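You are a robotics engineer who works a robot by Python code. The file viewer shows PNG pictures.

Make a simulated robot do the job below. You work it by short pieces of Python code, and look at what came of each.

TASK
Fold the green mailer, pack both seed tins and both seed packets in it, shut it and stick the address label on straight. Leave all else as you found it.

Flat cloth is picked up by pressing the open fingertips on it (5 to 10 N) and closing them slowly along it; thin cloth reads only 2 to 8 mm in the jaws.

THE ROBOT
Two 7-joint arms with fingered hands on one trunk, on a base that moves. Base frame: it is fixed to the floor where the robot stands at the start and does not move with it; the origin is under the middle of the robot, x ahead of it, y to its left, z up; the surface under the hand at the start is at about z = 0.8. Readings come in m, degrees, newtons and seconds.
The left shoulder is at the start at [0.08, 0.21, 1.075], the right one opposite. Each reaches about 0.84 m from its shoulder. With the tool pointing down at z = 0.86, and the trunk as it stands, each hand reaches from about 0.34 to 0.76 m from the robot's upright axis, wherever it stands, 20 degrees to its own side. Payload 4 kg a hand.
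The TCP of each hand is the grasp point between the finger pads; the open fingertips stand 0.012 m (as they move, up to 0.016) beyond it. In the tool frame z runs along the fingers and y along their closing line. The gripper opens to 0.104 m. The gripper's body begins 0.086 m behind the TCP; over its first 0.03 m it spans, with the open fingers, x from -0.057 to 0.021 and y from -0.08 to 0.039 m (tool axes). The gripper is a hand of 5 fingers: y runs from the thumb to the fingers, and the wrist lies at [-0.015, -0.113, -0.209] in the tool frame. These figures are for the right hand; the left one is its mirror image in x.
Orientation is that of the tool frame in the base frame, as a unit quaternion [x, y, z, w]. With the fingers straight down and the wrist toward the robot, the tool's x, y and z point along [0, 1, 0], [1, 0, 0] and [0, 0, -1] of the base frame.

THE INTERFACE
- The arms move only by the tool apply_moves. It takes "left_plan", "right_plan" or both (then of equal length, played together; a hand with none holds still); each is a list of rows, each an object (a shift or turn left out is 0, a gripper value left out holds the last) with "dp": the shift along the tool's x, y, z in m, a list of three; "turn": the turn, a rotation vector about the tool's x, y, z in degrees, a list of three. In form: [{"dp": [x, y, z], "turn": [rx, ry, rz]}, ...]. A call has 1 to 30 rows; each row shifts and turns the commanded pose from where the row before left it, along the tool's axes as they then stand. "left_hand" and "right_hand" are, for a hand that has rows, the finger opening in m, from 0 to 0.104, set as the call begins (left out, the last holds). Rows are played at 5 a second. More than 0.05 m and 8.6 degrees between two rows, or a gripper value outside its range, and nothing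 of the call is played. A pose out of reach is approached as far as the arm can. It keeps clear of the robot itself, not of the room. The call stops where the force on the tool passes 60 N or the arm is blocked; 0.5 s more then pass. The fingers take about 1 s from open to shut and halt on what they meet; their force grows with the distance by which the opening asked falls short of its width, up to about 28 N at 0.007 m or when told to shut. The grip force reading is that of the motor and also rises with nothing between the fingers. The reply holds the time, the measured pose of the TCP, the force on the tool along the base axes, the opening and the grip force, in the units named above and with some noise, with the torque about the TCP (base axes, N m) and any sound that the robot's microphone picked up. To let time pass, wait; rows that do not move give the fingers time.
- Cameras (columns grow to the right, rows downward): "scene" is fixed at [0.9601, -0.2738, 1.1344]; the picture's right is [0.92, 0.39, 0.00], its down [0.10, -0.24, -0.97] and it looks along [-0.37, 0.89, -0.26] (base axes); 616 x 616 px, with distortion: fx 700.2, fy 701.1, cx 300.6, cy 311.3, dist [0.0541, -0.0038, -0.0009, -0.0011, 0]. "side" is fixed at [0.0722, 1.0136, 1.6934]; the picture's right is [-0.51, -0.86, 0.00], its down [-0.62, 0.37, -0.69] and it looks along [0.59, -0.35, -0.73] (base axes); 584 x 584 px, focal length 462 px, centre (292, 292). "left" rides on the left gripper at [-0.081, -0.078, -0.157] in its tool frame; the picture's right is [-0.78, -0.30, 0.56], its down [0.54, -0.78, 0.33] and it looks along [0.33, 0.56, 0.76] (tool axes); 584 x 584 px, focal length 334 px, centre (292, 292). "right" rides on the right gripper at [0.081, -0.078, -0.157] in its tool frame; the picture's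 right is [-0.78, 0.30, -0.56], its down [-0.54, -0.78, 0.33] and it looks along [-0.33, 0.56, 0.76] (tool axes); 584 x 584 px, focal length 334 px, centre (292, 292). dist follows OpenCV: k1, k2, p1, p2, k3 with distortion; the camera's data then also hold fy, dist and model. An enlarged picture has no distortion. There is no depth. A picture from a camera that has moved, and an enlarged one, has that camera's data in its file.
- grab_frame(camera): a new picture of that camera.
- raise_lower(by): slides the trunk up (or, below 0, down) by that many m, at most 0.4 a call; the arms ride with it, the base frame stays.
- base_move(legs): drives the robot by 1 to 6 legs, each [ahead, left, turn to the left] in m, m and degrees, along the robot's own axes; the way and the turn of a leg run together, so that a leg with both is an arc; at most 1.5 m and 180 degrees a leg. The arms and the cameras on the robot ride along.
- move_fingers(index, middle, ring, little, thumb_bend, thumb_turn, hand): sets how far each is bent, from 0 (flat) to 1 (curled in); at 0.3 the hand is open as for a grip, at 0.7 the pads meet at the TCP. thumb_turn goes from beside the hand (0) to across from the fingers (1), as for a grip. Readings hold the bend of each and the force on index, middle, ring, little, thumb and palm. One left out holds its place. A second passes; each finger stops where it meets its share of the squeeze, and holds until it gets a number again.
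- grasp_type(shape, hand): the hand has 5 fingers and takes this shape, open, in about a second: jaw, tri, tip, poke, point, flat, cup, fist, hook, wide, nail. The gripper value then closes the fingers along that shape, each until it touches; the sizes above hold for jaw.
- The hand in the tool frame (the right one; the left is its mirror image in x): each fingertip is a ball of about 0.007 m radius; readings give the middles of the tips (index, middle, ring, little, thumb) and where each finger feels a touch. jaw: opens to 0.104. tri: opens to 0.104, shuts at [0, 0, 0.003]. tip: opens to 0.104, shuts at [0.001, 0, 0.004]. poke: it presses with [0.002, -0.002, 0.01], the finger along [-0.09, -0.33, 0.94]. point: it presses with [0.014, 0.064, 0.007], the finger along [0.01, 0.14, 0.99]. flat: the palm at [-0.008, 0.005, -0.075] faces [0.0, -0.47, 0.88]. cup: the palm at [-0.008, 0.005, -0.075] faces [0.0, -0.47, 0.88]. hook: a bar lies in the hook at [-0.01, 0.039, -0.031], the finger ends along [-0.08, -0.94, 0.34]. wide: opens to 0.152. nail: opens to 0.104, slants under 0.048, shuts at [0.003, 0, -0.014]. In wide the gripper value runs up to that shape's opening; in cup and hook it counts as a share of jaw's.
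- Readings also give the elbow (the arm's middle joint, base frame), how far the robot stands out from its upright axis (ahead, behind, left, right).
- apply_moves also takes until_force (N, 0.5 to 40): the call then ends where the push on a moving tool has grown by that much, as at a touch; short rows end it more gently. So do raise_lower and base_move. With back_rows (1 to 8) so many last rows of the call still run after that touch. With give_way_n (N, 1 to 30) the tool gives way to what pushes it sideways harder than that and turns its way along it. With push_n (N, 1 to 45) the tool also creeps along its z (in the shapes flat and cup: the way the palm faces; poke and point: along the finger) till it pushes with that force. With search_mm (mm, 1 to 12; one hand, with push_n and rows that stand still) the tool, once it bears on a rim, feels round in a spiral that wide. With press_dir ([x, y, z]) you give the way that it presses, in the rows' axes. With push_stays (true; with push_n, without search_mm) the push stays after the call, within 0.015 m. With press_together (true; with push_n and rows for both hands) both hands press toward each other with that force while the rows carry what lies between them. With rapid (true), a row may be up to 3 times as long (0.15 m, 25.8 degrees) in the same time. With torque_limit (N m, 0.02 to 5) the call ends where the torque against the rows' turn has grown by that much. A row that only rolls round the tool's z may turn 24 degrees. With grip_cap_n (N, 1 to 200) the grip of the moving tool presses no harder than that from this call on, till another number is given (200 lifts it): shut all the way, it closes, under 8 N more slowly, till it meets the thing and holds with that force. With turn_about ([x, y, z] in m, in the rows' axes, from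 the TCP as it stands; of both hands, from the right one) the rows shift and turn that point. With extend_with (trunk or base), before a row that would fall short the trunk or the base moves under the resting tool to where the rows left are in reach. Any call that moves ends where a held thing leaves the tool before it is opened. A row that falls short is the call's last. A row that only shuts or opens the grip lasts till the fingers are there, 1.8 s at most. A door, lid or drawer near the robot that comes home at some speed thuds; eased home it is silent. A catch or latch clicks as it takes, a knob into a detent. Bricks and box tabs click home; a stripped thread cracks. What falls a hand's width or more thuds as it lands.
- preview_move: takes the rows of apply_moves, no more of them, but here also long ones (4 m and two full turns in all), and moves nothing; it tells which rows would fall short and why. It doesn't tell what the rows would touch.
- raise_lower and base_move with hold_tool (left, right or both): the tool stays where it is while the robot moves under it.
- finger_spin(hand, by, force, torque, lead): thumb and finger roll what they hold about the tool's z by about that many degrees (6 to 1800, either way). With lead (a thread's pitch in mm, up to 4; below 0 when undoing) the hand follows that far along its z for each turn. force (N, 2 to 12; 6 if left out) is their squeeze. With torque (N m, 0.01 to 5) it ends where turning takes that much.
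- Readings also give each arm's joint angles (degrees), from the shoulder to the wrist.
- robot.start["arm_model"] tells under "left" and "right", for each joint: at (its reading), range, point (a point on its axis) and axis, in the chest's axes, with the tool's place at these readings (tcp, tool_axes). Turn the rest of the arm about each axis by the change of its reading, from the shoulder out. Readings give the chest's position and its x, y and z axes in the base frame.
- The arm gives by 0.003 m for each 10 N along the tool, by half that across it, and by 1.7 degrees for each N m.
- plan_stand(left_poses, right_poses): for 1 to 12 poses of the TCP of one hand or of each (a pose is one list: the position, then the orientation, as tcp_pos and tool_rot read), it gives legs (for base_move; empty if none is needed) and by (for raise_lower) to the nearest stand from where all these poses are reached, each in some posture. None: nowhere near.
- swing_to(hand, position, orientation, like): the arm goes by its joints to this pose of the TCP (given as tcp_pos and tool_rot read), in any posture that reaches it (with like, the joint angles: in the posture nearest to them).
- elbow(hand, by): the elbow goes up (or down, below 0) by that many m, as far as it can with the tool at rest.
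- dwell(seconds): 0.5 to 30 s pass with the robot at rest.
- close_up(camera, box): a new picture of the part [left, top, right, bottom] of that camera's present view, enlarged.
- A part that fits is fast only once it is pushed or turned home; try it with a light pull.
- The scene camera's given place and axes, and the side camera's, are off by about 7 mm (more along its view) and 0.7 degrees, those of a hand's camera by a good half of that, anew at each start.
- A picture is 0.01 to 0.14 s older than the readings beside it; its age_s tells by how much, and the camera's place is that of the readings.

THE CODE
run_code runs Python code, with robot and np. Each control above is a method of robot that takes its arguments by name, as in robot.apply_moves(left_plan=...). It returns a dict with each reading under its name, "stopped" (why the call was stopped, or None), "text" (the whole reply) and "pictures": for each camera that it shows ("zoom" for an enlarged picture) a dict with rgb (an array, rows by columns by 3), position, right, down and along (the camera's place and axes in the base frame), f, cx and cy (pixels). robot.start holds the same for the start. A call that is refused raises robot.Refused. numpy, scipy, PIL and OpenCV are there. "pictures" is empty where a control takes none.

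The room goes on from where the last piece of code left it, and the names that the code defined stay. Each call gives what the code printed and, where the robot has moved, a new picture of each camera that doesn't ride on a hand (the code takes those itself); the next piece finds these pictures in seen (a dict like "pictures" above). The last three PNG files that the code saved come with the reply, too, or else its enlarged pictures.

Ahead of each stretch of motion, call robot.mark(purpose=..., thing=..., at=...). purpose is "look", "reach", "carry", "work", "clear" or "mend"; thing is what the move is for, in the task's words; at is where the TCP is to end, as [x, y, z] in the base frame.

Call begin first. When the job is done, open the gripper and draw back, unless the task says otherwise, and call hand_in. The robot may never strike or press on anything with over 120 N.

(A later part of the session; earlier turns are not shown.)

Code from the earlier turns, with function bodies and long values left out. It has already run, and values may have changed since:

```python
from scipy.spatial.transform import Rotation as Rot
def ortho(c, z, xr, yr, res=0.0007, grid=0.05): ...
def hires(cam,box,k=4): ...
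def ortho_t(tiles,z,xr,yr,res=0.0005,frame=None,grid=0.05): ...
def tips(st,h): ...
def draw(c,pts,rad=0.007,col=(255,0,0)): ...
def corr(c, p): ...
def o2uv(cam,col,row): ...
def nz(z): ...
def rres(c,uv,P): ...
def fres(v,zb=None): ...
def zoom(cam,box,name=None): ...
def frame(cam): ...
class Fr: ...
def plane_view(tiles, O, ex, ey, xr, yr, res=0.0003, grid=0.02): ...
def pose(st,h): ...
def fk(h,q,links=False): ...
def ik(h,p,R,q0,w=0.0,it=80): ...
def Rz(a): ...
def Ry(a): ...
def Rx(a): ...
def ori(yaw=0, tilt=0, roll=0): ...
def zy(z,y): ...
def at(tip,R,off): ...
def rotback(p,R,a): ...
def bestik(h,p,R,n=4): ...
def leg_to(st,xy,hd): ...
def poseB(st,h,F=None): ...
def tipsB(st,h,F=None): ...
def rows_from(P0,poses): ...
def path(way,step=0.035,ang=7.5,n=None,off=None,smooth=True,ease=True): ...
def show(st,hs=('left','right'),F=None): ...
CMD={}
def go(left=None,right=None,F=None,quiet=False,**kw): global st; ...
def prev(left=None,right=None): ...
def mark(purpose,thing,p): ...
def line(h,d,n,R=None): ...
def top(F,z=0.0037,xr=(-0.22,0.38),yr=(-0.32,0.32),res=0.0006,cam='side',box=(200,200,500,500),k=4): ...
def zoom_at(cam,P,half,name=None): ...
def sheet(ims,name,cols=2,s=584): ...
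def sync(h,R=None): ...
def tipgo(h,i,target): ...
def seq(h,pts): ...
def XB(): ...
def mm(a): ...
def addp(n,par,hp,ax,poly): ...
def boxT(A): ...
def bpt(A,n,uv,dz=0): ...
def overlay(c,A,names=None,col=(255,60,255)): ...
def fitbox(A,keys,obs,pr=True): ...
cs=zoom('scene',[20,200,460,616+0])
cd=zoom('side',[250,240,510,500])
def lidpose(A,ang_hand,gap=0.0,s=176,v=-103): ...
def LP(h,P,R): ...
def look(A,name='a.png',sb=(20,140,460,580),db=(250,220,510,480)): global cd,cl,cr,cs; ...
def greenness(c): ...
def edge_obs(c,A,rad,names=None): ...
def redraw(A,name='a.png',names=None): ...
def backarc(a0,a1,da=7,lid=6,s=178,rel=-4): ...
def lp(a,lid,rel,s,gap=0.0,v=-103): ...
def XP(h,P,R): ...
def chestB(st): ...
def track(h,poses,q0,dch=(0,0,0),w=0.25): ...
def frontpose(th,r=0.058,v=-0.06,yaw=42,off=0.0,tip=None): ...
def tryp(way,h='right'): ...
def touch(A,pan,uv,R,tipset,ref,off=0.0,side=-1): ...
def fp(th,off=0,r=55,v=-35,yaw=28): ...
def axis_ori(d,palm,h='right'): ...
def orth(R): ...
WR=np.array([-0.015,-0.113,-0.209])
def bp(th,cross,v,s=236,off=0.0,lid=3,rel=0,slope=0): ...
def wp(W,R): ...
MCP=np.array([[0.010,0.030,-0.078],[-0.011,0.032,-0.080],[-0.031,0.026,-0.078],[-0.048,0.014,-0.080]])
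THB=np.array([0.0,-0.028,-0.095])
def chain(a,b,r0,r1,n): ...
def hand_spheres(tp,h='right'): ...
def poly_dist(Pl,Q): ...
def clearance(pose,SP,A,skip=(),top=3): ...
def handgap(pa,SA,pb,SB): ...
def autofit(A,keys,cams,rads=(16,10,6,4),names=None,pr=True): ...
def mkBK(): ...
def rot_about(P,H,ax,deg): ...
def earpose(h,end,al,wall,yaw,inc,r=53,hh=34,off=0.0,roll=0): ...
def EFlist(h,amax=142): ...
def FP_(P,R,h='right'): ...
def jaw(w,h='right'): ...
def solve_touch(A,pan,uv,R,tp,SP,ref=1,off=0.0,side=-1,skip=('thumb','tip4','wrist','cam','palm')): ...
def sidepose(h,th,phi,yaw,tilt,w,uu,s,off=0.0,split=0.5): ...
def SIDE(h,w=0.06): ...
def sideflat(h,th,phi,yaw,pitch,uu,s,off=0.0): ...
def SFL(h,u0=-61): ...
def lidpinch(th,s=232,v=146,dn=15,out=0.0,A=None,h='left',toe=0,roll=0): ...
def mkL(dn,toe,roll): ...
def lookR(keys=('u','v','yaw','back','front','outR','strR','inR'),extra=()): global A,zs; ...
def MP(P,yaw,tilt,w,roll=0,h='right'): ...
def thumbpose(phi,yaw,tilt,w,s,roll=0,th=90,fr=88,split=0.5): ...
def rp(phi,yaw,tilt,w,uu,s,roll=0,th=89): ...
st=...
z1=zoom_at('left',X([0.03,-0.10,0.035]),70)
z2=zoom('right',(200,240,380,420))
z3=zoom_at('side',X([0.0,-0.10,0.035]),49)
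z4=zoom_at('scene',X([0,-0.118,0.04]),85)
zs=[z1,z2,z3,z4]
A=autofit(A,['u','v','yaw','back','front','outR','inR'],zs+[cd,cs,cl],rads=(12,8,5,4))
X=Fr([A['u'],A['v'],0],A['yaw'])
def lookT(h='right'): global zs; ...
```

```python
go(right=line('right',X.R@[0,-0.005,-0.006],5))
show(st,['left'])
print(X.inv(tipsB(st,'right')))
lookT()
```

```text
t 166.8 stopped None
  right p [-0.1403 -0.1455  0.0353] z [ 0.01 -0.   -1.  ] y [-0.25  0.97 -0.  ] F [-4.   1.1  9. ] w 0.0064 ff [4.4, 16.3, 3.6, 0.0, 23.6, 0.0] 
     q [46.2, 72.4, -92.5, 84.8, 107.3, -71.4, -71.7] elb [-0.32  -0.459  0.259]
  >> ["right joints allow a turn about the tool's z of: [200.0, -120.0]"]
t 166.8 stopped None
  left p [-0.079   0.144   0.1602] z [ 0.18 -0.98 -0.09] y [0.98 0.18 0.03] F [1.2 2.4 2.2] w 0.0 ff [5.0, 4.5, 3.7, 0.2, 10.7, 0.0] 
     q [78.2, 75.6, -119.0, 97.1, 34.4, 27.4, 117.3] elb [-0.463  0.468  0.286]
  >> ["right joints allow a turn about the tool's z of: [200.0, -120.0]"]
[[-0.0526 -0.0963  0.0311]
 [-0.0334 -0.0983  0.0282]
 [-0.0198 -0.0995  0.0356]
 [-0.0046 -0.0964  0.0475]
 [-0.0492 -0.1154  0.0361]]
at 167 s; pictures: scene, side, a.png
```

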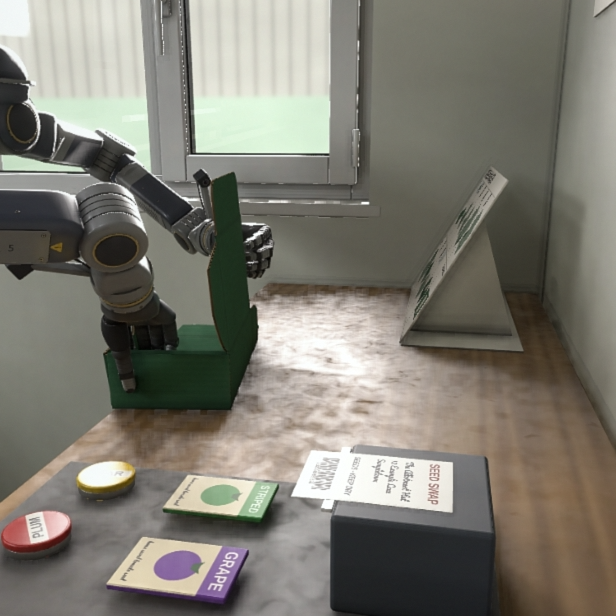

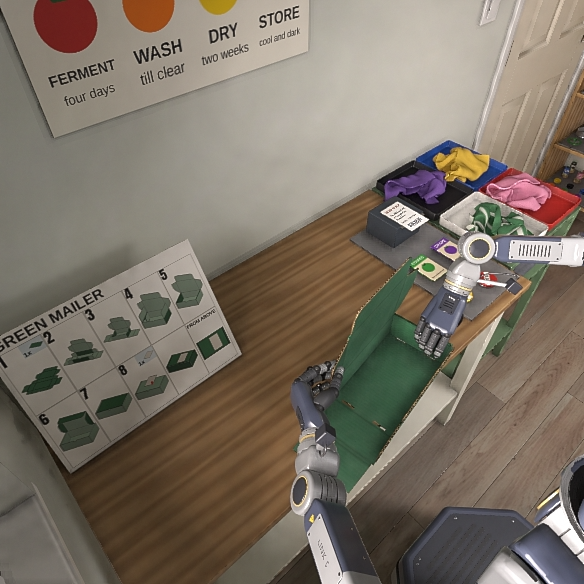

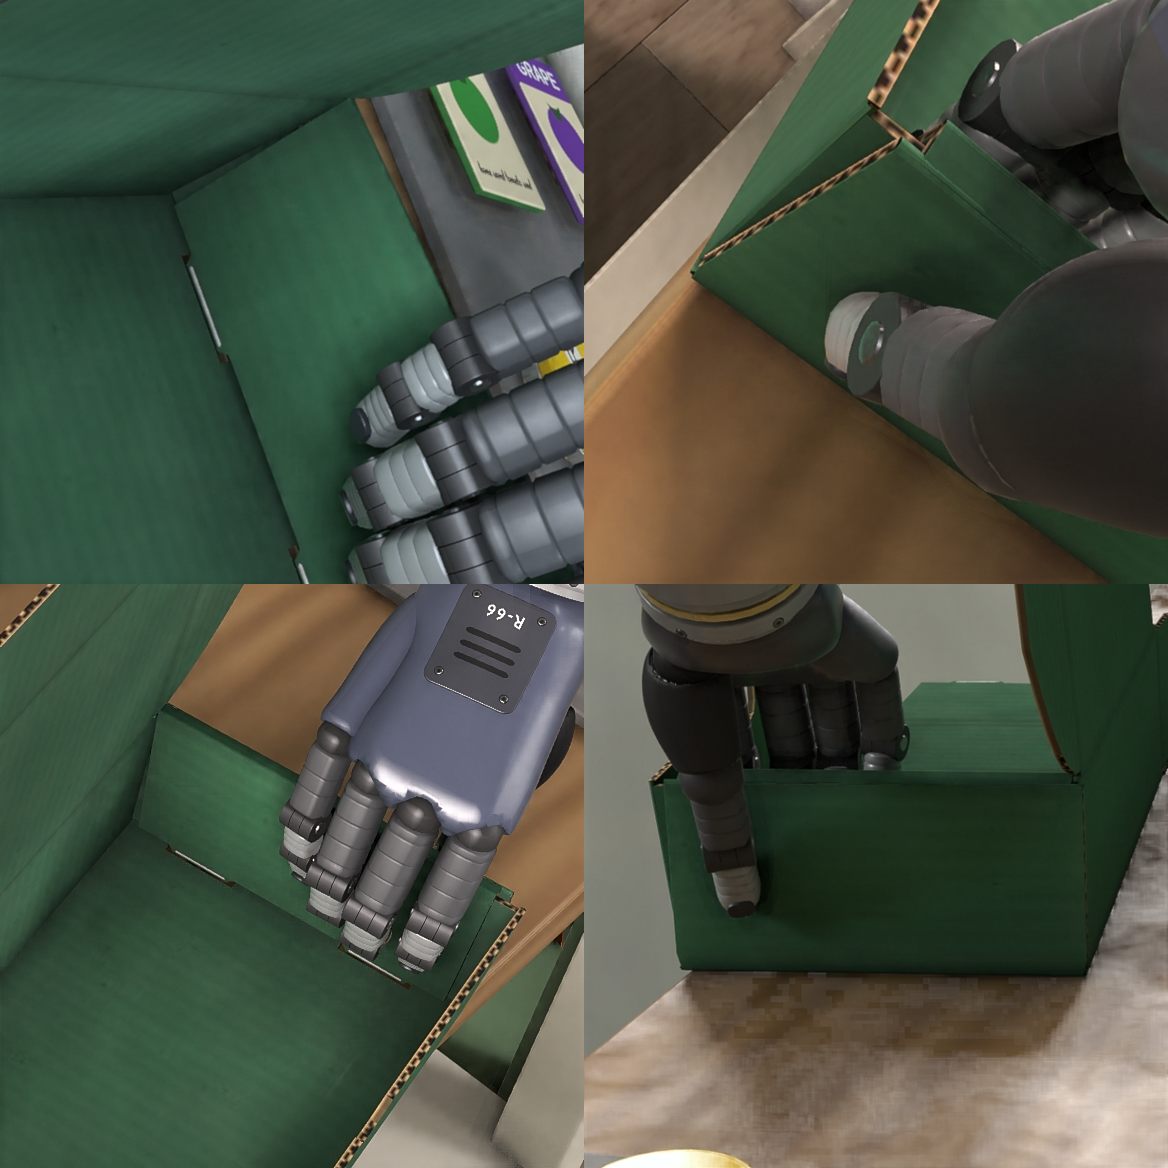

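```python
look(None,'a.png',(0,180,360,540),(340,250,500,410))
A.update(strR=65,inR=115,outR=90,lid=8)
A=autofit(A,['u','v','yaw','back','lid','front','outR'],[cd,cs,cl]+zs,rads=(16,10,6,4))
X=Fr([A['u'],A['v'],0],A['yaw'])
z1=zoom_at('left',X([0.04,-0.111,0.005]),28); z2=zoom('right',(270,250,330,310)); z3=zoom_at('side',X([0.04,-0.111,0.005]),25); z4=zoom_at('scene',X([0.05,-0.118,0.075]),30)
sheet([z1,z2,z3,z4],'b.png')
print(X.inv(tipsB(st,'right')))
```

```text
fit u=-0.1168(0.2) v=-0.0107(0.2) yaw=9.3(0.1) back=92.2(0.4) lid=1.9(0.5) front=85.2(0.4) outR=94.0(0.3) n 425 med 0.56
[[-0.0533 -0.1033  0.0311]
 [-0.034  -0.1042  0.0282]
 [-0.0204 -0.1047  0.0356]
 [-0.0053 -0.1007  0.0475]
 [-0.0488 -0.1222  0.0361]]
at 167 s; pictures: a.png, b.png
```

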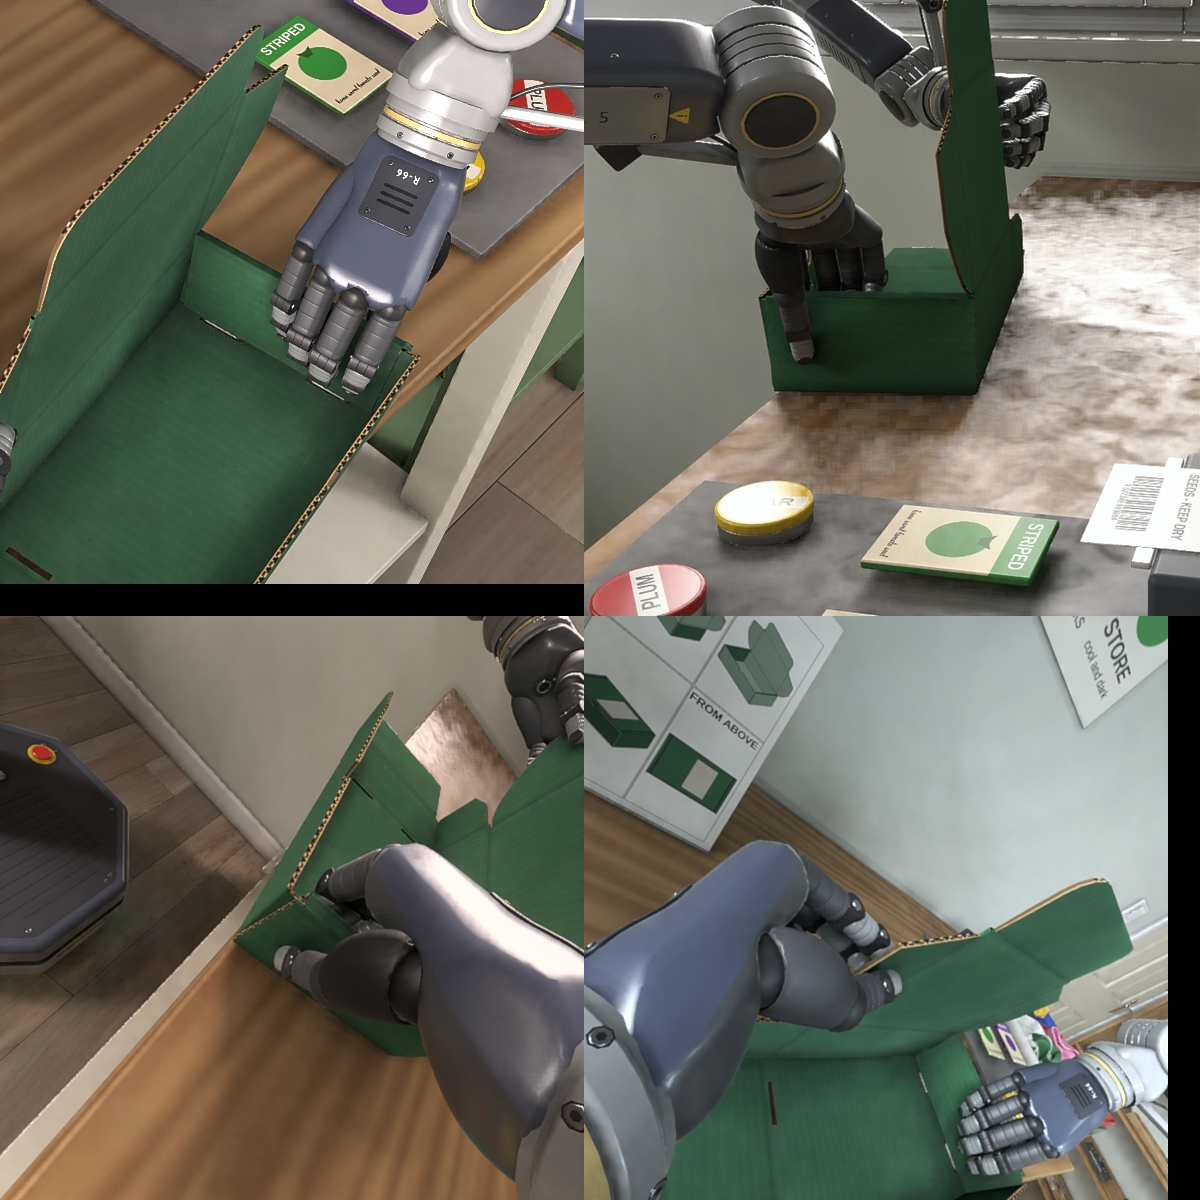

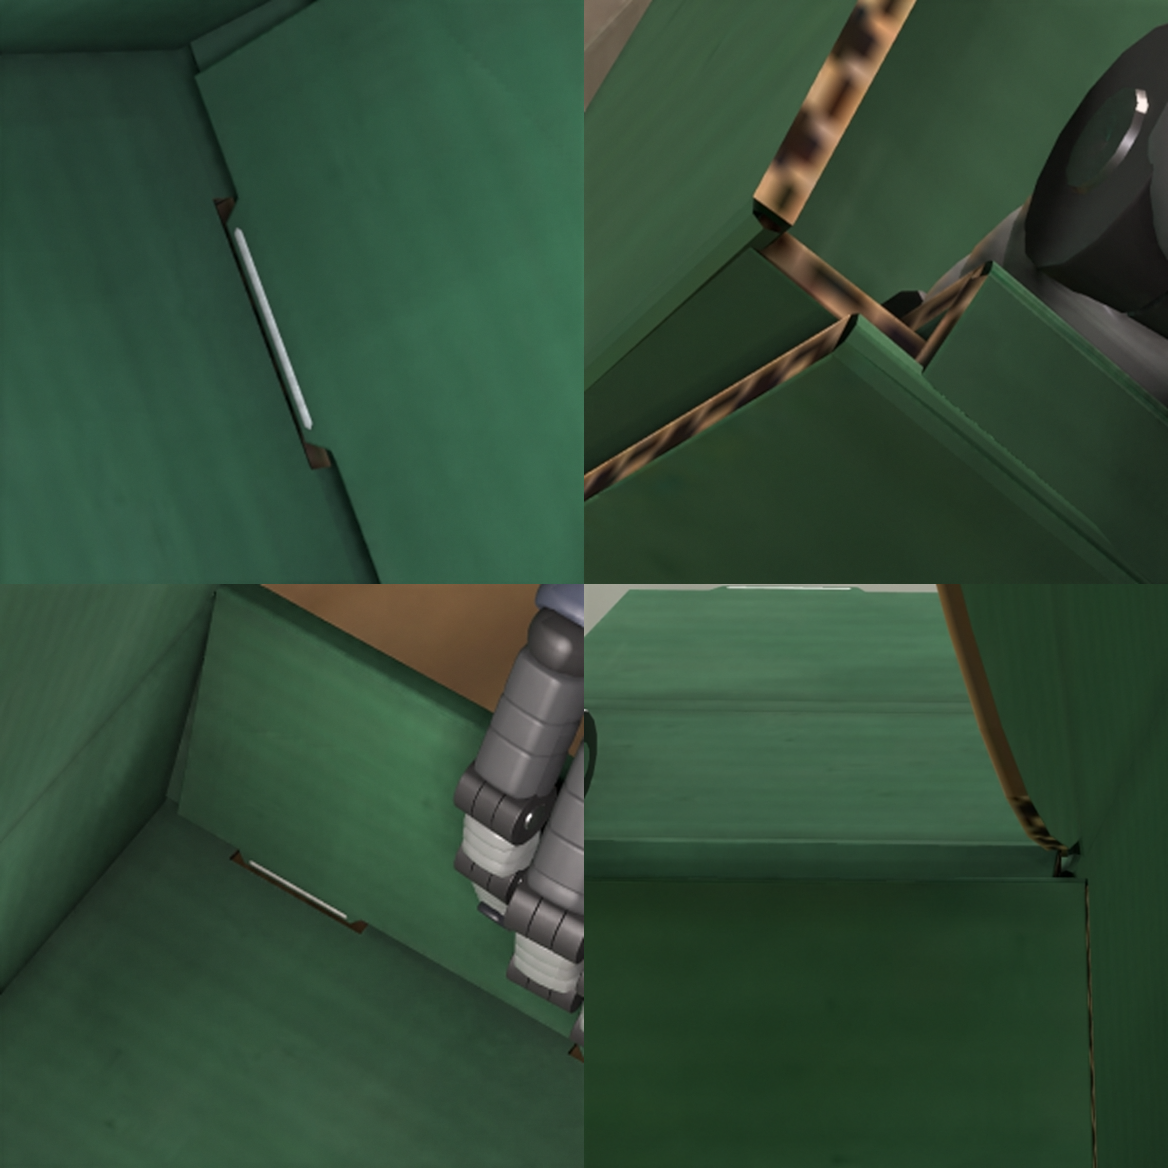

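```python
go(right=line('right',X.R@[-0.002,0.0,-0.006],6),right_hand=0.0,grip_cap_n=6)
print(st['text'][-200:])
show(st,['left'])
print(X.inv(tipsB(st,'right')))
z1=zoom_at('left',X([0.04,-0.111,0.005]),28); z2=zoom('right',(260,240,340,320)); z3=zoom_at('side',X([0.0,-0.111,0.02]),45); z4=zoom_at('scene',X([0.05,-0.118,0.075]),30)
sheet([z1,z2,z3,z4],'b.png')
```

```text
t 168.4 stopped None
  right p [-0.1415 -0.1463  0.0291] z [ 0.01 -0.   -1.  ] y [-0.24  0.97 -0.  ] F [-0.9  1.8  8.4] w 0.0126 ff [0.0, 7.7, 0.0, 0.0, 6.1, 0.0] 
     q [46.5, 71.8, -93.0, 85.0, 106.5, -70.7, -71.5] elb [-0.323 -0.462  0.257]
  >> ["right joints allow a turn about the tool's z of: [200.0, -130.0]"]
ng: [-0.0035, 0.4275, 11.1]
stands out: [0.545, 0.27, 0.567, 0.501]
chest position: [-0.0048, 0.4295, 1.1494]
chest axes: [[0.9809, 0.1945, -0.0013], [-0.1945, 0.9809, -0.0012], [0.0011, 0.0014, 1.0]]
t 168.4 stopped None
  left p [-0.08    0.1435  0.16  ] z [ 0.18 -0.98 -0.08] y [0.98 0.18 0.03] F [1.8 2.1 2.1] w 0.0 ff [5.1, 3.8, 3.0, 0.4, 10.4, 0.1] 
     q [78.1, 75.6, -119.0, 97.2, 34.4, 27.4, 117.4] elb [-0.463  0.468  0.286]
  >> ["right joints allow a turn about the tool's z of: [200.0, -130.0]"]
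[[-0.0555 -0.0924  0.0238]
 [-0.0357 -0.1067  0.0226]
 [-0.0207 -0.1053  0.0297]
 [-0.0065 -0.1017  0.0414]
 [-0.047  -0.1276  0.0272]]
at 168 s; pictures: scene, side, b.png
```

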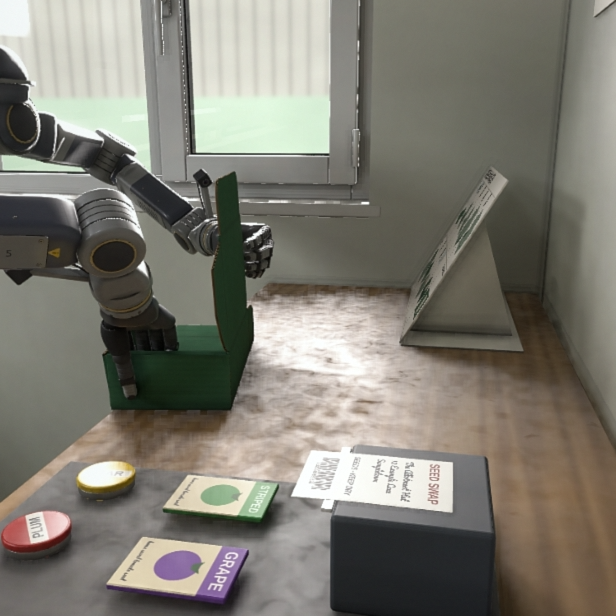

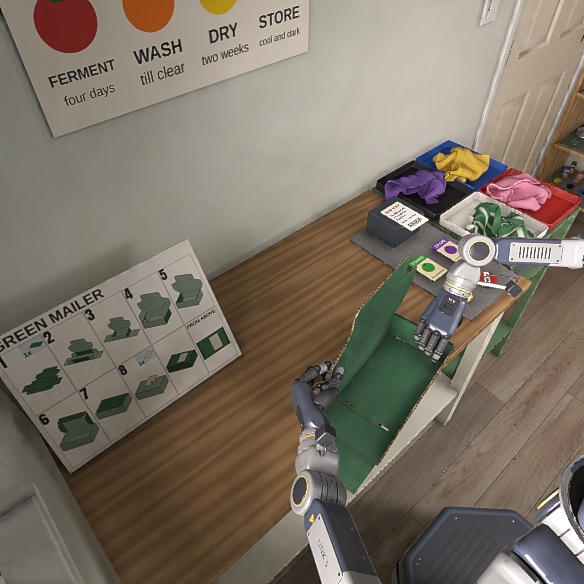

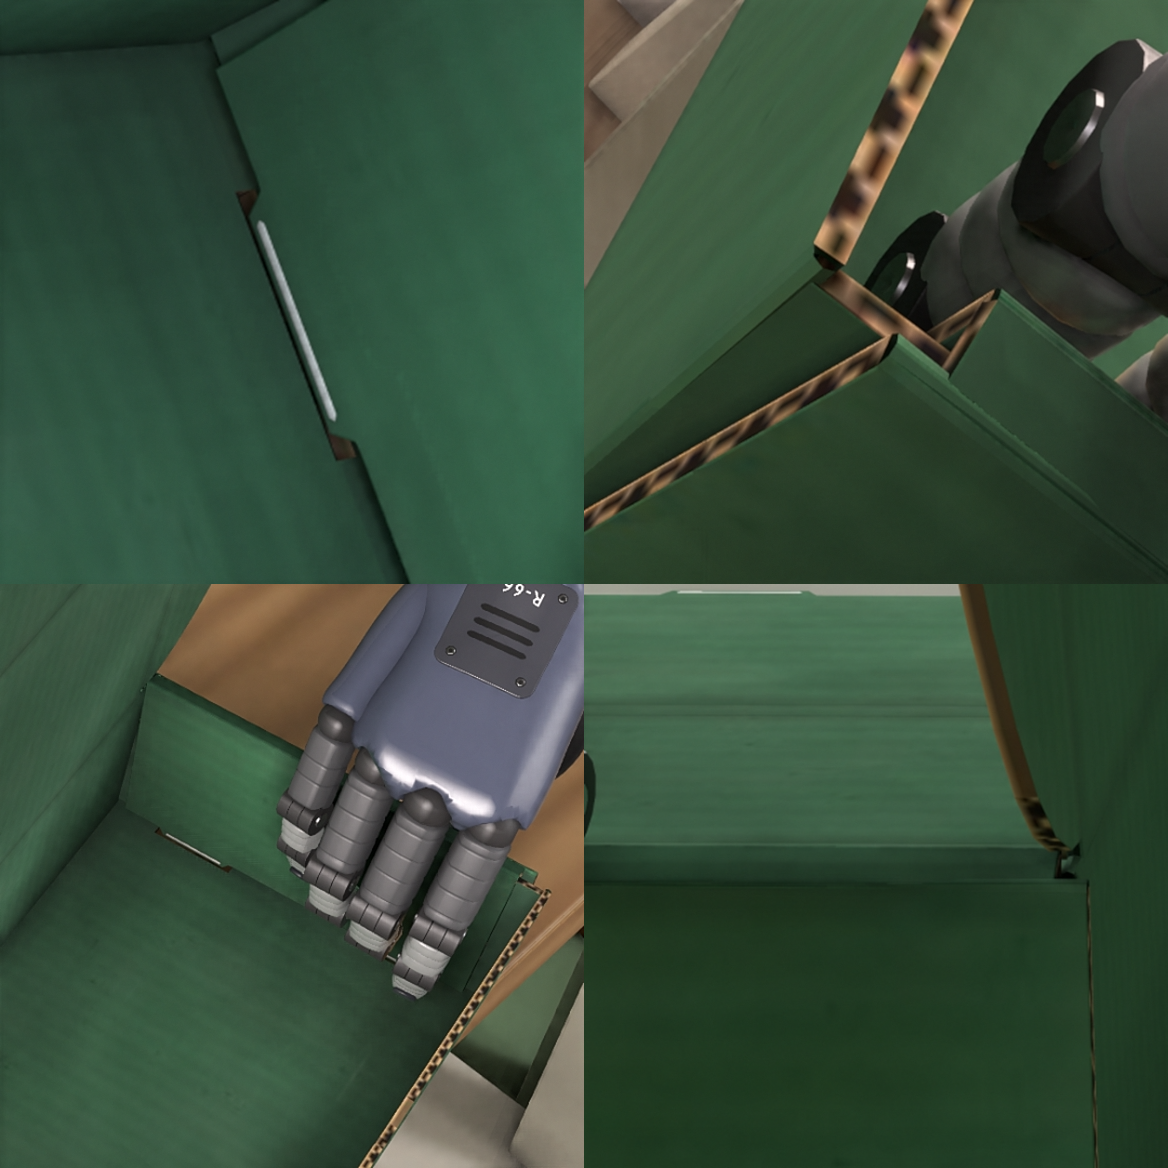

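```python
look(None,'a.png',(0,180,360,540),(340,250,500,410))
A.update(strR=55,inR=125,outR=92)
A=autofit(A,['u','v','yaw','back','lid','front','outR'],[cd,cs,cl],rads=(10,6,4))
X=Fr([A['u'],A['v'],0],A['yaw'])
tp=np.array(st['right_fingertips']); print(tp, st['right_bend'],st['right_touch'], MCP, THB)
print(X.inv(tipsB(st,'right')), X.inv(poseB(st,'right')[0]), X.inv(CMD['right'][0]))
tp2=tp.copy(); tp2[0,1]=tp[1,1]
SPc=hand_spheres(tp2,'right')
S,lab=SPc
for s,l in zip(S,lab):
    if l in('prox1','dist1','tip1','thumb','tip4'): print(l,s.round(3))
mid=(tp[1]+tp[4])/2; mid[0]=0
def hook(tilt,z,yaw=88,u=-0.04,v=-0.116):
    R=X.R@ori(yaw,tilt); return (X([u,v,z])-R@mid,R)
for tilt in (15,25,35,45):
    for z in (0.02,0.025,0.03,0.035):
        p=hook(tilt,z); print(tilt,z,clearance(p,SPc,A,skip=('tip0','tip1','tip2','tip3','tip4'),top=5))
```

```text
fit u=-0.1185(0.4) v=-0.0132(0.7) yaw=10.6(0.1) back=91.7(0.6) lid=1.0(0.7) front=84.7(0.6) outR=89.9(0.7) n 214 med 0.6
[[ 0.0062  0.0381  0.0051]
 [-0.0124  0.0223  0.0065]
 [-0.0275  0.0225 -0.0004]
 [-0.0421  0.0249 -0.012 ]
 [ 0.0005  0.0023  0.0019]] [0.46, 0.57, 0.58, 0.59, 0.34, 1.0] [None, [-0.012, 0.0175, 0.0067], None, None, [0.0002, 0.0093, 0.002]] [[ 0.01   0.03  -0.078]
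 [-0.011  0.032 -0.08 ]
 [-0.031  0.026 -0.078]
 [-0.048  0.014 -0.08 ]] [ 0.    -0.028 -0.095]
[[-0.0553 -0.0889  0.0238]
 [-0.0358 -0.1037  0.0226]
 [-0.0208 -0.1026  0.0297]
 [-0.0065 -0.0994  0.0414]
 [-0.0477 -0.1243  0.0272]] [-0.047  -0.1266  0.0291] [-0.0459 -0.1294  0.025 ]
prox1 [-0.011  0.032 -0.08   0.011]
prox1 [-0.011  0.036 -0.068  0.01 ]
prox1 [-0.011  0.039 -0.056  0.01 ]
prox1 [-0.012  0.043 -0.044  0.009]
prox1 [-0.012  0.047 -0.032  0.009]
dist1 [-0.012  0.047 -0.032  0.009]
dist1 [-0.012  0.042 -0.025  0.009]
dist1 [-0.012  0.037 -0.017  0.008]
dist1 [-0.012  0.032 -0.009  0.008]
dist1 [-0.012  0.027 -0.001  0.007]
tip1 [-0.012  0.022  0.006  0.007]
thumb [ 0.    -0.028 -0.095  0.018]
thumb [ 0.    -0.026 -0.081  0.016]
thumb [ 0.    -0.024 -0.067  0.014]
thumb [ 0.    -0.022 -0.053  0.013]
thumb [ 0.    -0.02  -0.039  0.011]
thumb [ 0.    -0.02  -0.039  0.01 ]
thumb [ 0.    -0.015 -0.031  0.009]
thumb [ 0.    -0.011 -0.023  0.009]
thumb [ 0.    -0.007 -0.014  0.008]
thumb [ 0.    -0.002 -0.006  0.008]
tip4 [0.    0.002 0.002 0.007]
15 0.02 ['prox3-strR -6', 'prox3-inR -6', 'dist3-earBR -5', 'prox0-earFR -1', 'prox3-outR 0']
15 0.025 ['dist3-earBR -5', 'dist3-inR -4', 'prox3-strR -2', 'dist2-earFR -1', 'dist3-outR 1']
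15 0.03 ['dist3-inR -4', 'dist3-earBR -3', 'dist3-strR -1', 'dist2-earFR -1', 'dist3-outR 1']
15 0.035 ['dist3-inR -4', 'dist3-strR -2', 'dist2-earFR -1', 'dist3-earBR 1', 'dist3-outR 1']
25 0.02 ['prox0-inR -9', 'prox3-strR -9', 'dist3-earBR -7', 'prox0-earFR -7', 'prox0-outR -6']
25 0.025 ['prox0-strR -9', 'prox0-inR -9', 'dist3-earBR -7', 'dist3-outR -5', 'dist2-earFR -4']
25 0.03 ['dist3-inR -8', 'dist3-strR -8', 'dist3-outR -4', 'dist2-earFR -4', 'dist3-earBR -3']
25 0.035 ['dist3-inR -8', 'dist3-strR -8', 'dist3-outR -4', 'dist2-earFR -4', 'dist3-earBR 1']
35 0.02 ['prox0-earFR -9', 'prox0-inR -9', 'dist3-outR -8', 'prox1-strR -7', 'dist3-earBR -4']
35 0.025 ['prox0-earFR -9', 'prox0-inR -9', 'dist3-outR -8', 'dist3-strR -6', 'dist3-earBR -4']
35 0.03 ['prox0-inR -9', 'prox0-strR -9', 'dist0-earFR -9', 'dist3-outR -8', 'dist3-earBR -2']
35 0.035 ['dist0-inR -9', 'prox0-strR -8', 'dist0-earFR -8', 'dist3-outR -8', 'dist3-earBR 2']
45 0.02 ['prox1-outR -9', 'prox2-strR -9', 'dist1-earFR -8', 'dist1-inR -8', 'dist3-earBR 1']
45 0.025 ['prox1-strR -9', 'dist0-outR -9', 'dist1-earFR -8', 'dist1-inR -8', 'dist3-earBR 1']
45 0.03 ['dist0-outR -9', 'dist2-strR -8', 'dist1-earFR -8', 'dist1-inR -8', 'dist3-earBR 2']
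45 0.035 ['dist0-outR -9', 'dist1-strR -9', 'dist1-earFR -8', 'dist1-inR -8', 'dist3-earBR 4']
at 168 s; pictures: a.png
```

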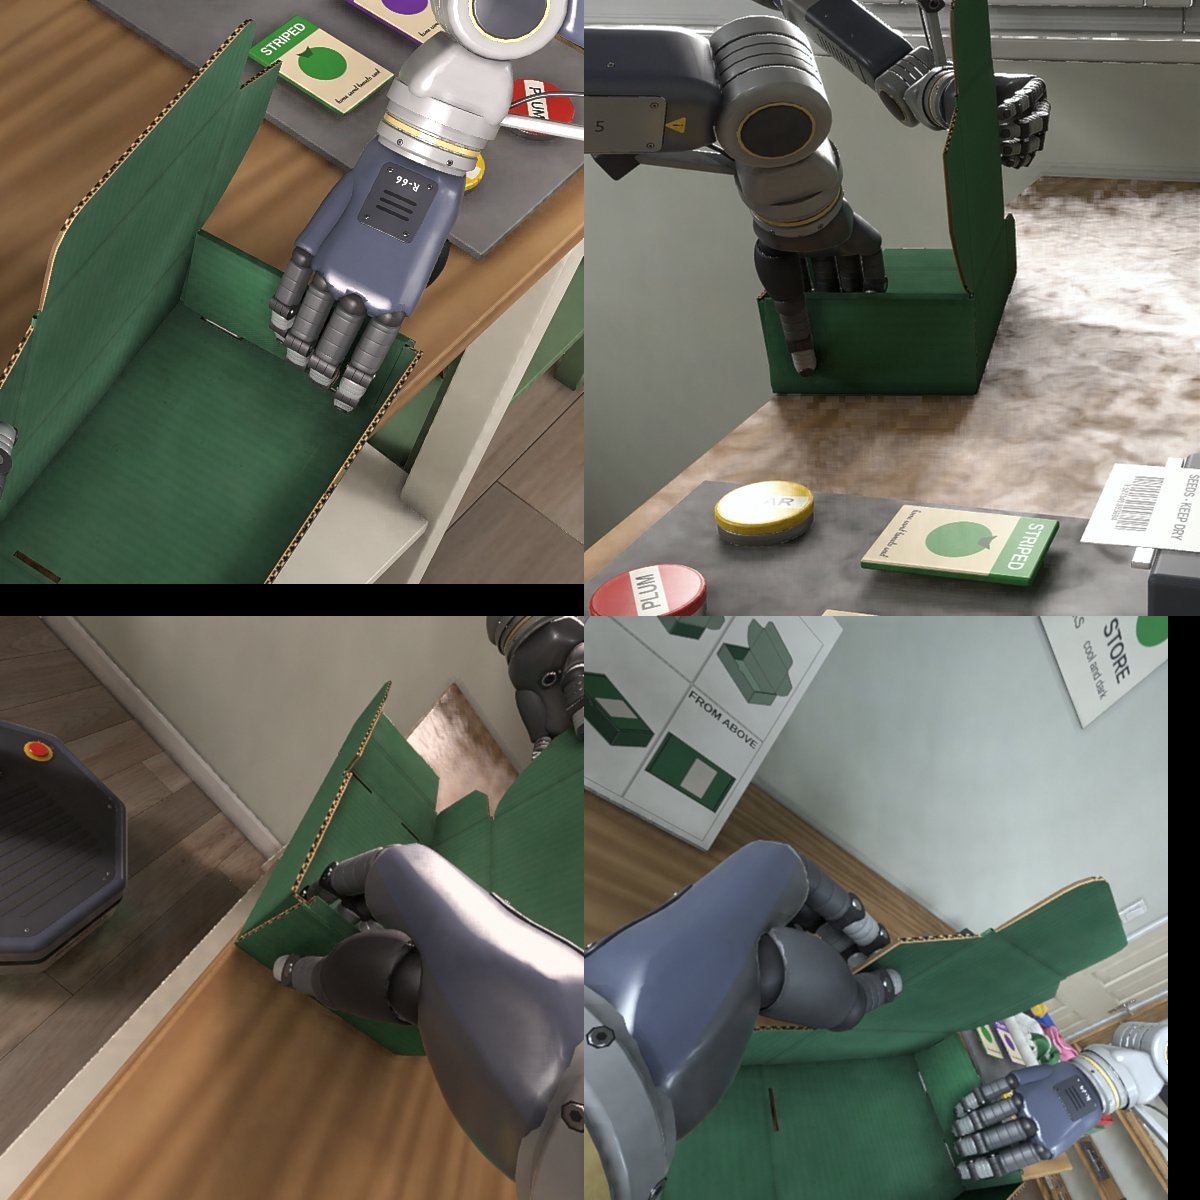

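```python
SPc=hand_spheres(tp,'right')
pin=X.inv(poseB(st,'right')[0]+poseB(st,'right')[1]@mid); print(pin, X.inv(CMD['right'][0]+CMD['right'][1]@mid))
y0=np.degrees(np.arctan2(*(X.R.T@CMD['right'][1][:,1])[[1,0]])); print(y0)
def palmp(roll,z,tilt=-6,yaw=None,u=None,v=None):
    R=X.R@ori(y0 if yaw is None else yaw,tilt,roll); return (X([pin[0] if u is None else u,pin[1] if v is None else v,z])-R@mid,R)
for roll in (-18,18):
    p=palmp(roll,0.02); print(roll,X.inv(p[0]+p[1]@WR))
for roll in (10,15,20,25):
  for sg in (1,-1):
    p=palmp(sg*roll,0.02)
    if X.inv(p[0]+p[1]@WR)[0]<-0.03: continue
    for z in (0.024,0.018):
        p=palmp(sg*roll,z); print(sg*roll,z,clearance(p,SPc,A,skip=('tip0','tip1','tip2','tip3','tip4','dist1','dist2','dist3','thumb'),top=6), X.inv(p[0]+p[1]@[-0.05,0.006,-0.0745]).round(3))
```

```text
[-0.0477 -0.1143  0.0248] [-0.0466 -0.1172  0.0206]
93.26101826602533
-18 [-0.0934 -0.22    0.2394]
18 [ 0.0382 -0.2135  0.2301]
10 0.024 ['prox3-inR 9', 'prox3-strR 10', 'tip1-table 12', 'dist0-front 13', 'prox3-outR 15', 'dist0-base 18'] [ 0.015 -0.11   0.093]
10 0.018 ['palm-inR 5', 'palm-strR 5', 'tip1-table 6', 'palm-outR 11', 'dist0-base 12', 'dist0-front 12'] [ 0.015 -0.11   0.087]
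15 0.024 ['palm-inR 5', 'palm-strR 5', 'wrist-dustR 11', 'tip1-table 11', 'palm-outR 11', 'dist0-front 14'] [ 0.021 -0.11   0.087]
15 0.018 ['palm-inR 0', 'palm-strR 2', 'tip1-table 5', 'palm-outR 7', 'wrist-dustR 11', 'palm-earBR 11'] [ 0.021 -0.11   0.081]
20 0.024 ['wrist-dustR -2', 'palm-inR 0', 'palm-strR 1', 'palm-outR 6', 'prox3-earBR 10', 'tip1-table 10'] [ 0.026 -0.11   0.081]
20 0.018 ['palm-inR -3', 'wrist-dustR -2', 'palm-strR -2', 'palm-outR 3', 'tip1-table 4', 'palm-earBR 4'] [ 0.026 -0.11   0.075]
25 0.024 ['wrist-dustR -13', 'palm-inR -4', 'palm-strR -3', 'palm-outR 3', 'palm-earBR 3', 'tip2-table 9'] [ 0.031 -0.111  0.075]
25 0.018 ['wrist-dustR -13', 'palm-strR -9', 'palm-inR -7', 'palm-outR -3', 'palm-earBR -1', 'tip2-table 3'] [ 0.031 -0.111  0.069]
at 168 s; pictures: none, as the robot has not moved
```

```python
W1=palmp(13,0.0185,tilt=-4,yaw=88,v=-0.116); W2=palmp(18,0.0135,tilt=-5,yaw=86,v=-0.116); W3=palmp(20,0.011,tilt=-5,yaw=85,v=-0.116)
for p in (W1,W2,W3): print(clearance(p,SPc,A,skip=('tip0','dist1','dist2','dist3','thumb'),top=6))
pr=path([CMD['right'],W1],n=4,off=mid,ease=False)+path([W1,W2],n=5,off=mid,ease=False)+path([W2,W3],n=3,off=mid,ease=False)
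if prev(right=pr):
    mark('work','green mailer (right tabs)',W2[0])
    go(right=pr,until_force=14)
    print(st['right_touch']); show(st,['left'])
    print(X.inv(tipsB(st,'right')))
    z1=zoom_at('left',X([0.04,-0.111,0.005]),28); z2=zoom('right',(200,220,360,380)); z3=zoom_at('side',X([0.0,-0.111,0.04]),45); z4=zoom_at('scene',X([0.02,-0.118,0.075]),70)
    sheet([z1,z2,z3,z4],'b.png')
```

```text
['prox3-inR -4', 'prox3-strR -3', 'tip2-earFR -2', 'tip4-outR -1', 'tip3-earBR 2', 'tip1-base 2']
['palm-strR -13', 'palm-inR -12', 'palm-outR -7', 'tip1-base -4', 'prox3-earBR -3', 'tip2-earFR -3']
['palm-strR -13', 'palm-inR -12', 'palm-outR -12', 'prox3-earBR -8', 'tip1-base -7', 'tip1-table -3']
every row is in reach
t 171.2 stopped None
  right p [-0.1414 -0.1444  0.0219] z [-0.32 -0.1  -0.94] y [-0.11  0.99 -0.07] F [-0.5  2.7 15.3] w 0.0126 ff [0.0, 9.5, 0.7, 3.9, 8.1, 0.4] 
     q [35.8, 73.0, -93.4, 69.1, 113.0, -80.5, -60.1] elb [-0.283 -0.423  0.267]
  >> ["right joints allow a turn about the tool's z of: [230.0, -70.0]"]
[None, [-0.013, 0.0166, 0.0099], [-0.0283, 0.0164, -0.0006], [-0.0486, 0.0155, -0.0731], [0.0018, 0.0056, 0.0029]]
t 171.2 stopped None
  left p [-0.0795  0.1431  0.159 ] z [ 0.18 -0.98 -0.08] y [0.98 0.18 0.03] F [ 1.6 -0.1  1.1] w 0.0 ff [4.8, 4.1, 3.2, 0.2, 10.9, 0.0] 
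     q [78.1, 75.1, -119.2, 96.8, 34.3, 27.6, 117.2] elb [-0.463  0.468  0.286]
  >> ["right joints allow a turn about the tool's z of: [230.0, -70.0]"]
[[-0.0512 -0.0864  0.0164]
 [-0.0368 -0.1053  0.0107]
 [-0.0192 -0.1038  0.012 ]
 [-0.0016 -0.1037  0.0177]
 [-0.0499 -0.1248  0.0199]]
at 171 s; pictures: scene, side, b.png
```

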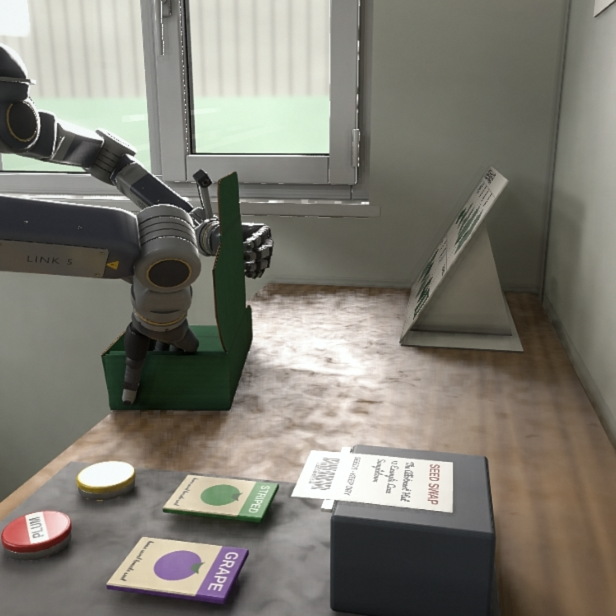

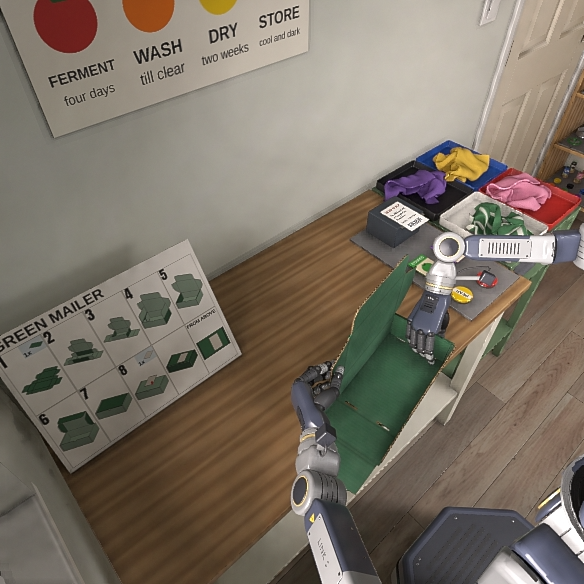

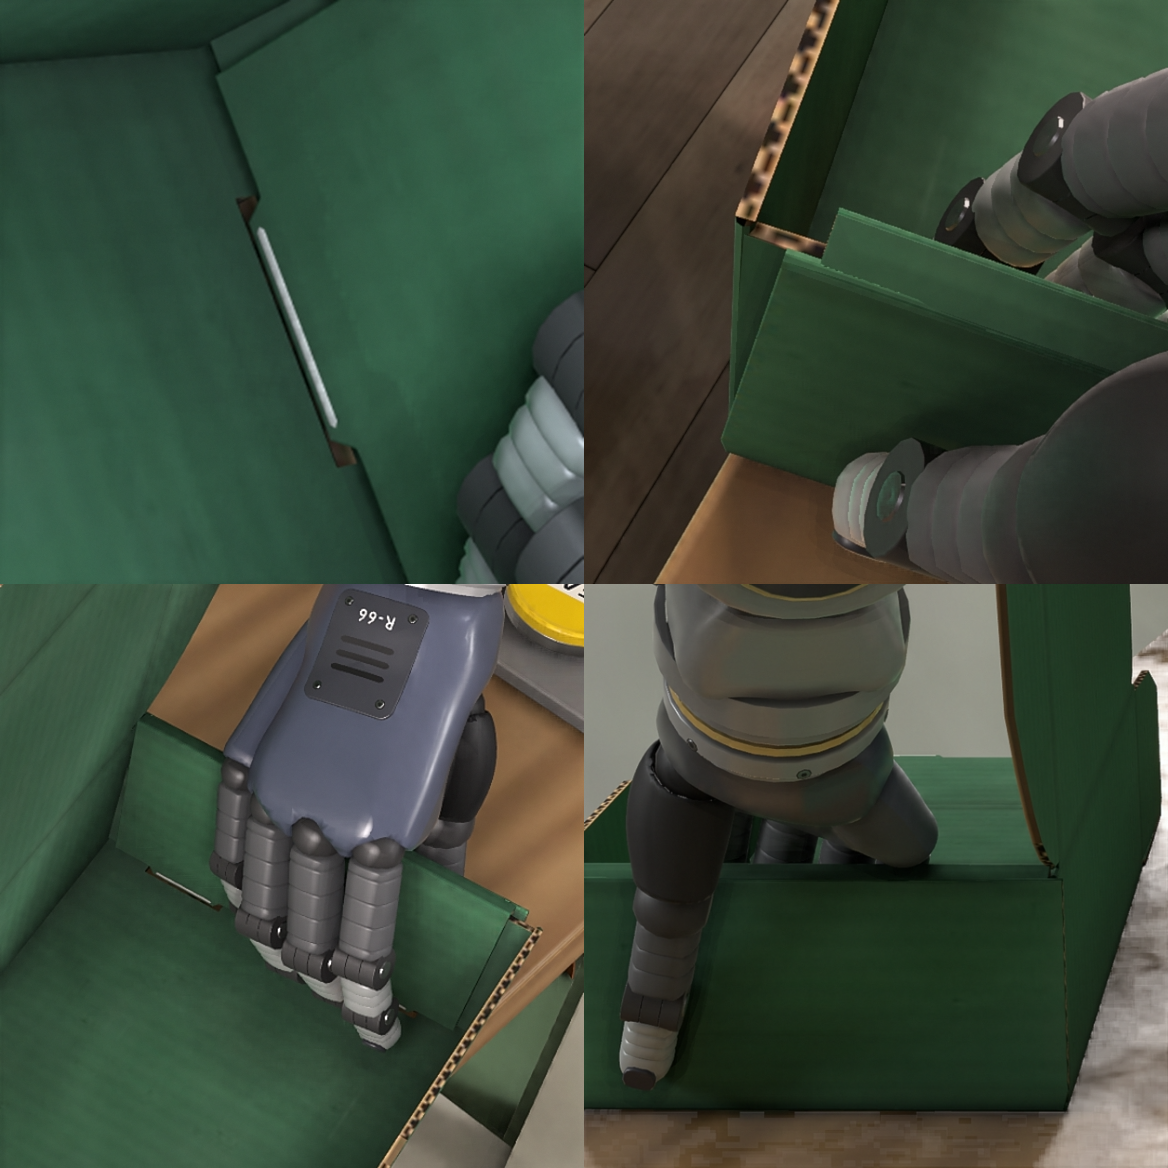

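```python
tp=np.array(st['right_fingertips']); SPc=hand_spheres(tp,'right')
p0,R0=CMD['right']; piv=p0+R0@tp[2]
ax=X.R@[0,1,0]
pr=[]
for k in range(1,9):
    Q=Rot.from_rotvec(ax*np.radians(k*1.0)).as_matrix(); pr.append((piv+Q@(p0-piv)+[0,0,min(k,3)*0.0005],Q@R0))
for p in (pr[0],pr[4],pr[-1]): print(X.inv(p[0]+p[1]@[-0.0486,0.0155,-0.0731]).round(4),clearance(p,SPc,A,skip=('tip0','tip1','tip2','tip3','tip4','dist1','dist2','dist3','thumb','palm','prox3'),top=4))
if prev(right=pr):
    go(right=pr,until_force=16)
    print(st['right_touch']); show(st,['left'])
    print(X.inv(tipsB(st,'right')))
    z1=zoom_at('left',X([0.04,-0.111,0.005]),28); z2=zoom('right',(200,220,360,380)); z3=zoom_at('side',X([0.0,-0.111,0.04]),45); z4=zoom_at('scene',X([0.02,-0.118,0.075]),70)
    sheet([z1,z2,z3,z4],'b.png')
```

```text
[ 0.0259 -0.1142  0.0662] ['tip1-table -2', 'prox2-inR -1', 'prox2-strR -1', 'prox2-outR 4']
[ 0.03   -0.1142  0.0639] ['prox2-inR -1', 'prox2-strR -1', 'tip2-table 0', 'wrist-dustR 3']
[ 0.0329 -0.1142  0.0612] ['wrist-dustR -3', 'prox2-inR -1', 'prox2-strR 0', 'tip2-table 0']
every row is in reach
t 173.3 stopped None
  right p [-0.1392 -0.1459  0.0286] z [-0.4  -0.12 -0.91] y [-0.12  0.99 -0.08] F [-7.3 -0.7 16.4] w 0.0164 ff [0.1, 4.6, 0.1, 3.1, 6.6, 17.4] 
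     q [31.5, 73.4, -92.4, 62.3, 115.4, -86.1, -59.9] elb [-0.269 -0.409  0.269]
  >> ["right joints allow a turn about the tool's z of: [200.0, -40.0]"]
[None, [-0.0107, 0.0138, 0.0067], None, [-0.0494, 0.0149, -0.0745], [0.002, 0.0012, 0.0032]]
t 173.3 stopped None
  left p [-0.08    0.1426  0.1592] z [ 0.18 -0.98 -0.08] y [0.98 0.18 0.03] F [ 0.6  1.2 -0.5] w 0.0 ff [4.9, 4.4, 2.3, 0.0, 10.7, 0.1] 
     q [77.9, 75.1, -119.2, 96.7, 34.3, 27.6, 117.3] elb [-0.46   0.473  0.284]
  >> ["right joints allow a turn about the tool's z of: [200.0, -40.0]"]
[[-0.0499 -0.0883  0.0234]
 [-0.0365 -0.1103  0.0177]
 [-0.0185 -0.1074  0.0158]
 [ 0.0004 -0.1058  0.0205]
 [-0.048  -0.1299  0.0259]]
at 173 s; pictures: scene, side, b.png
```

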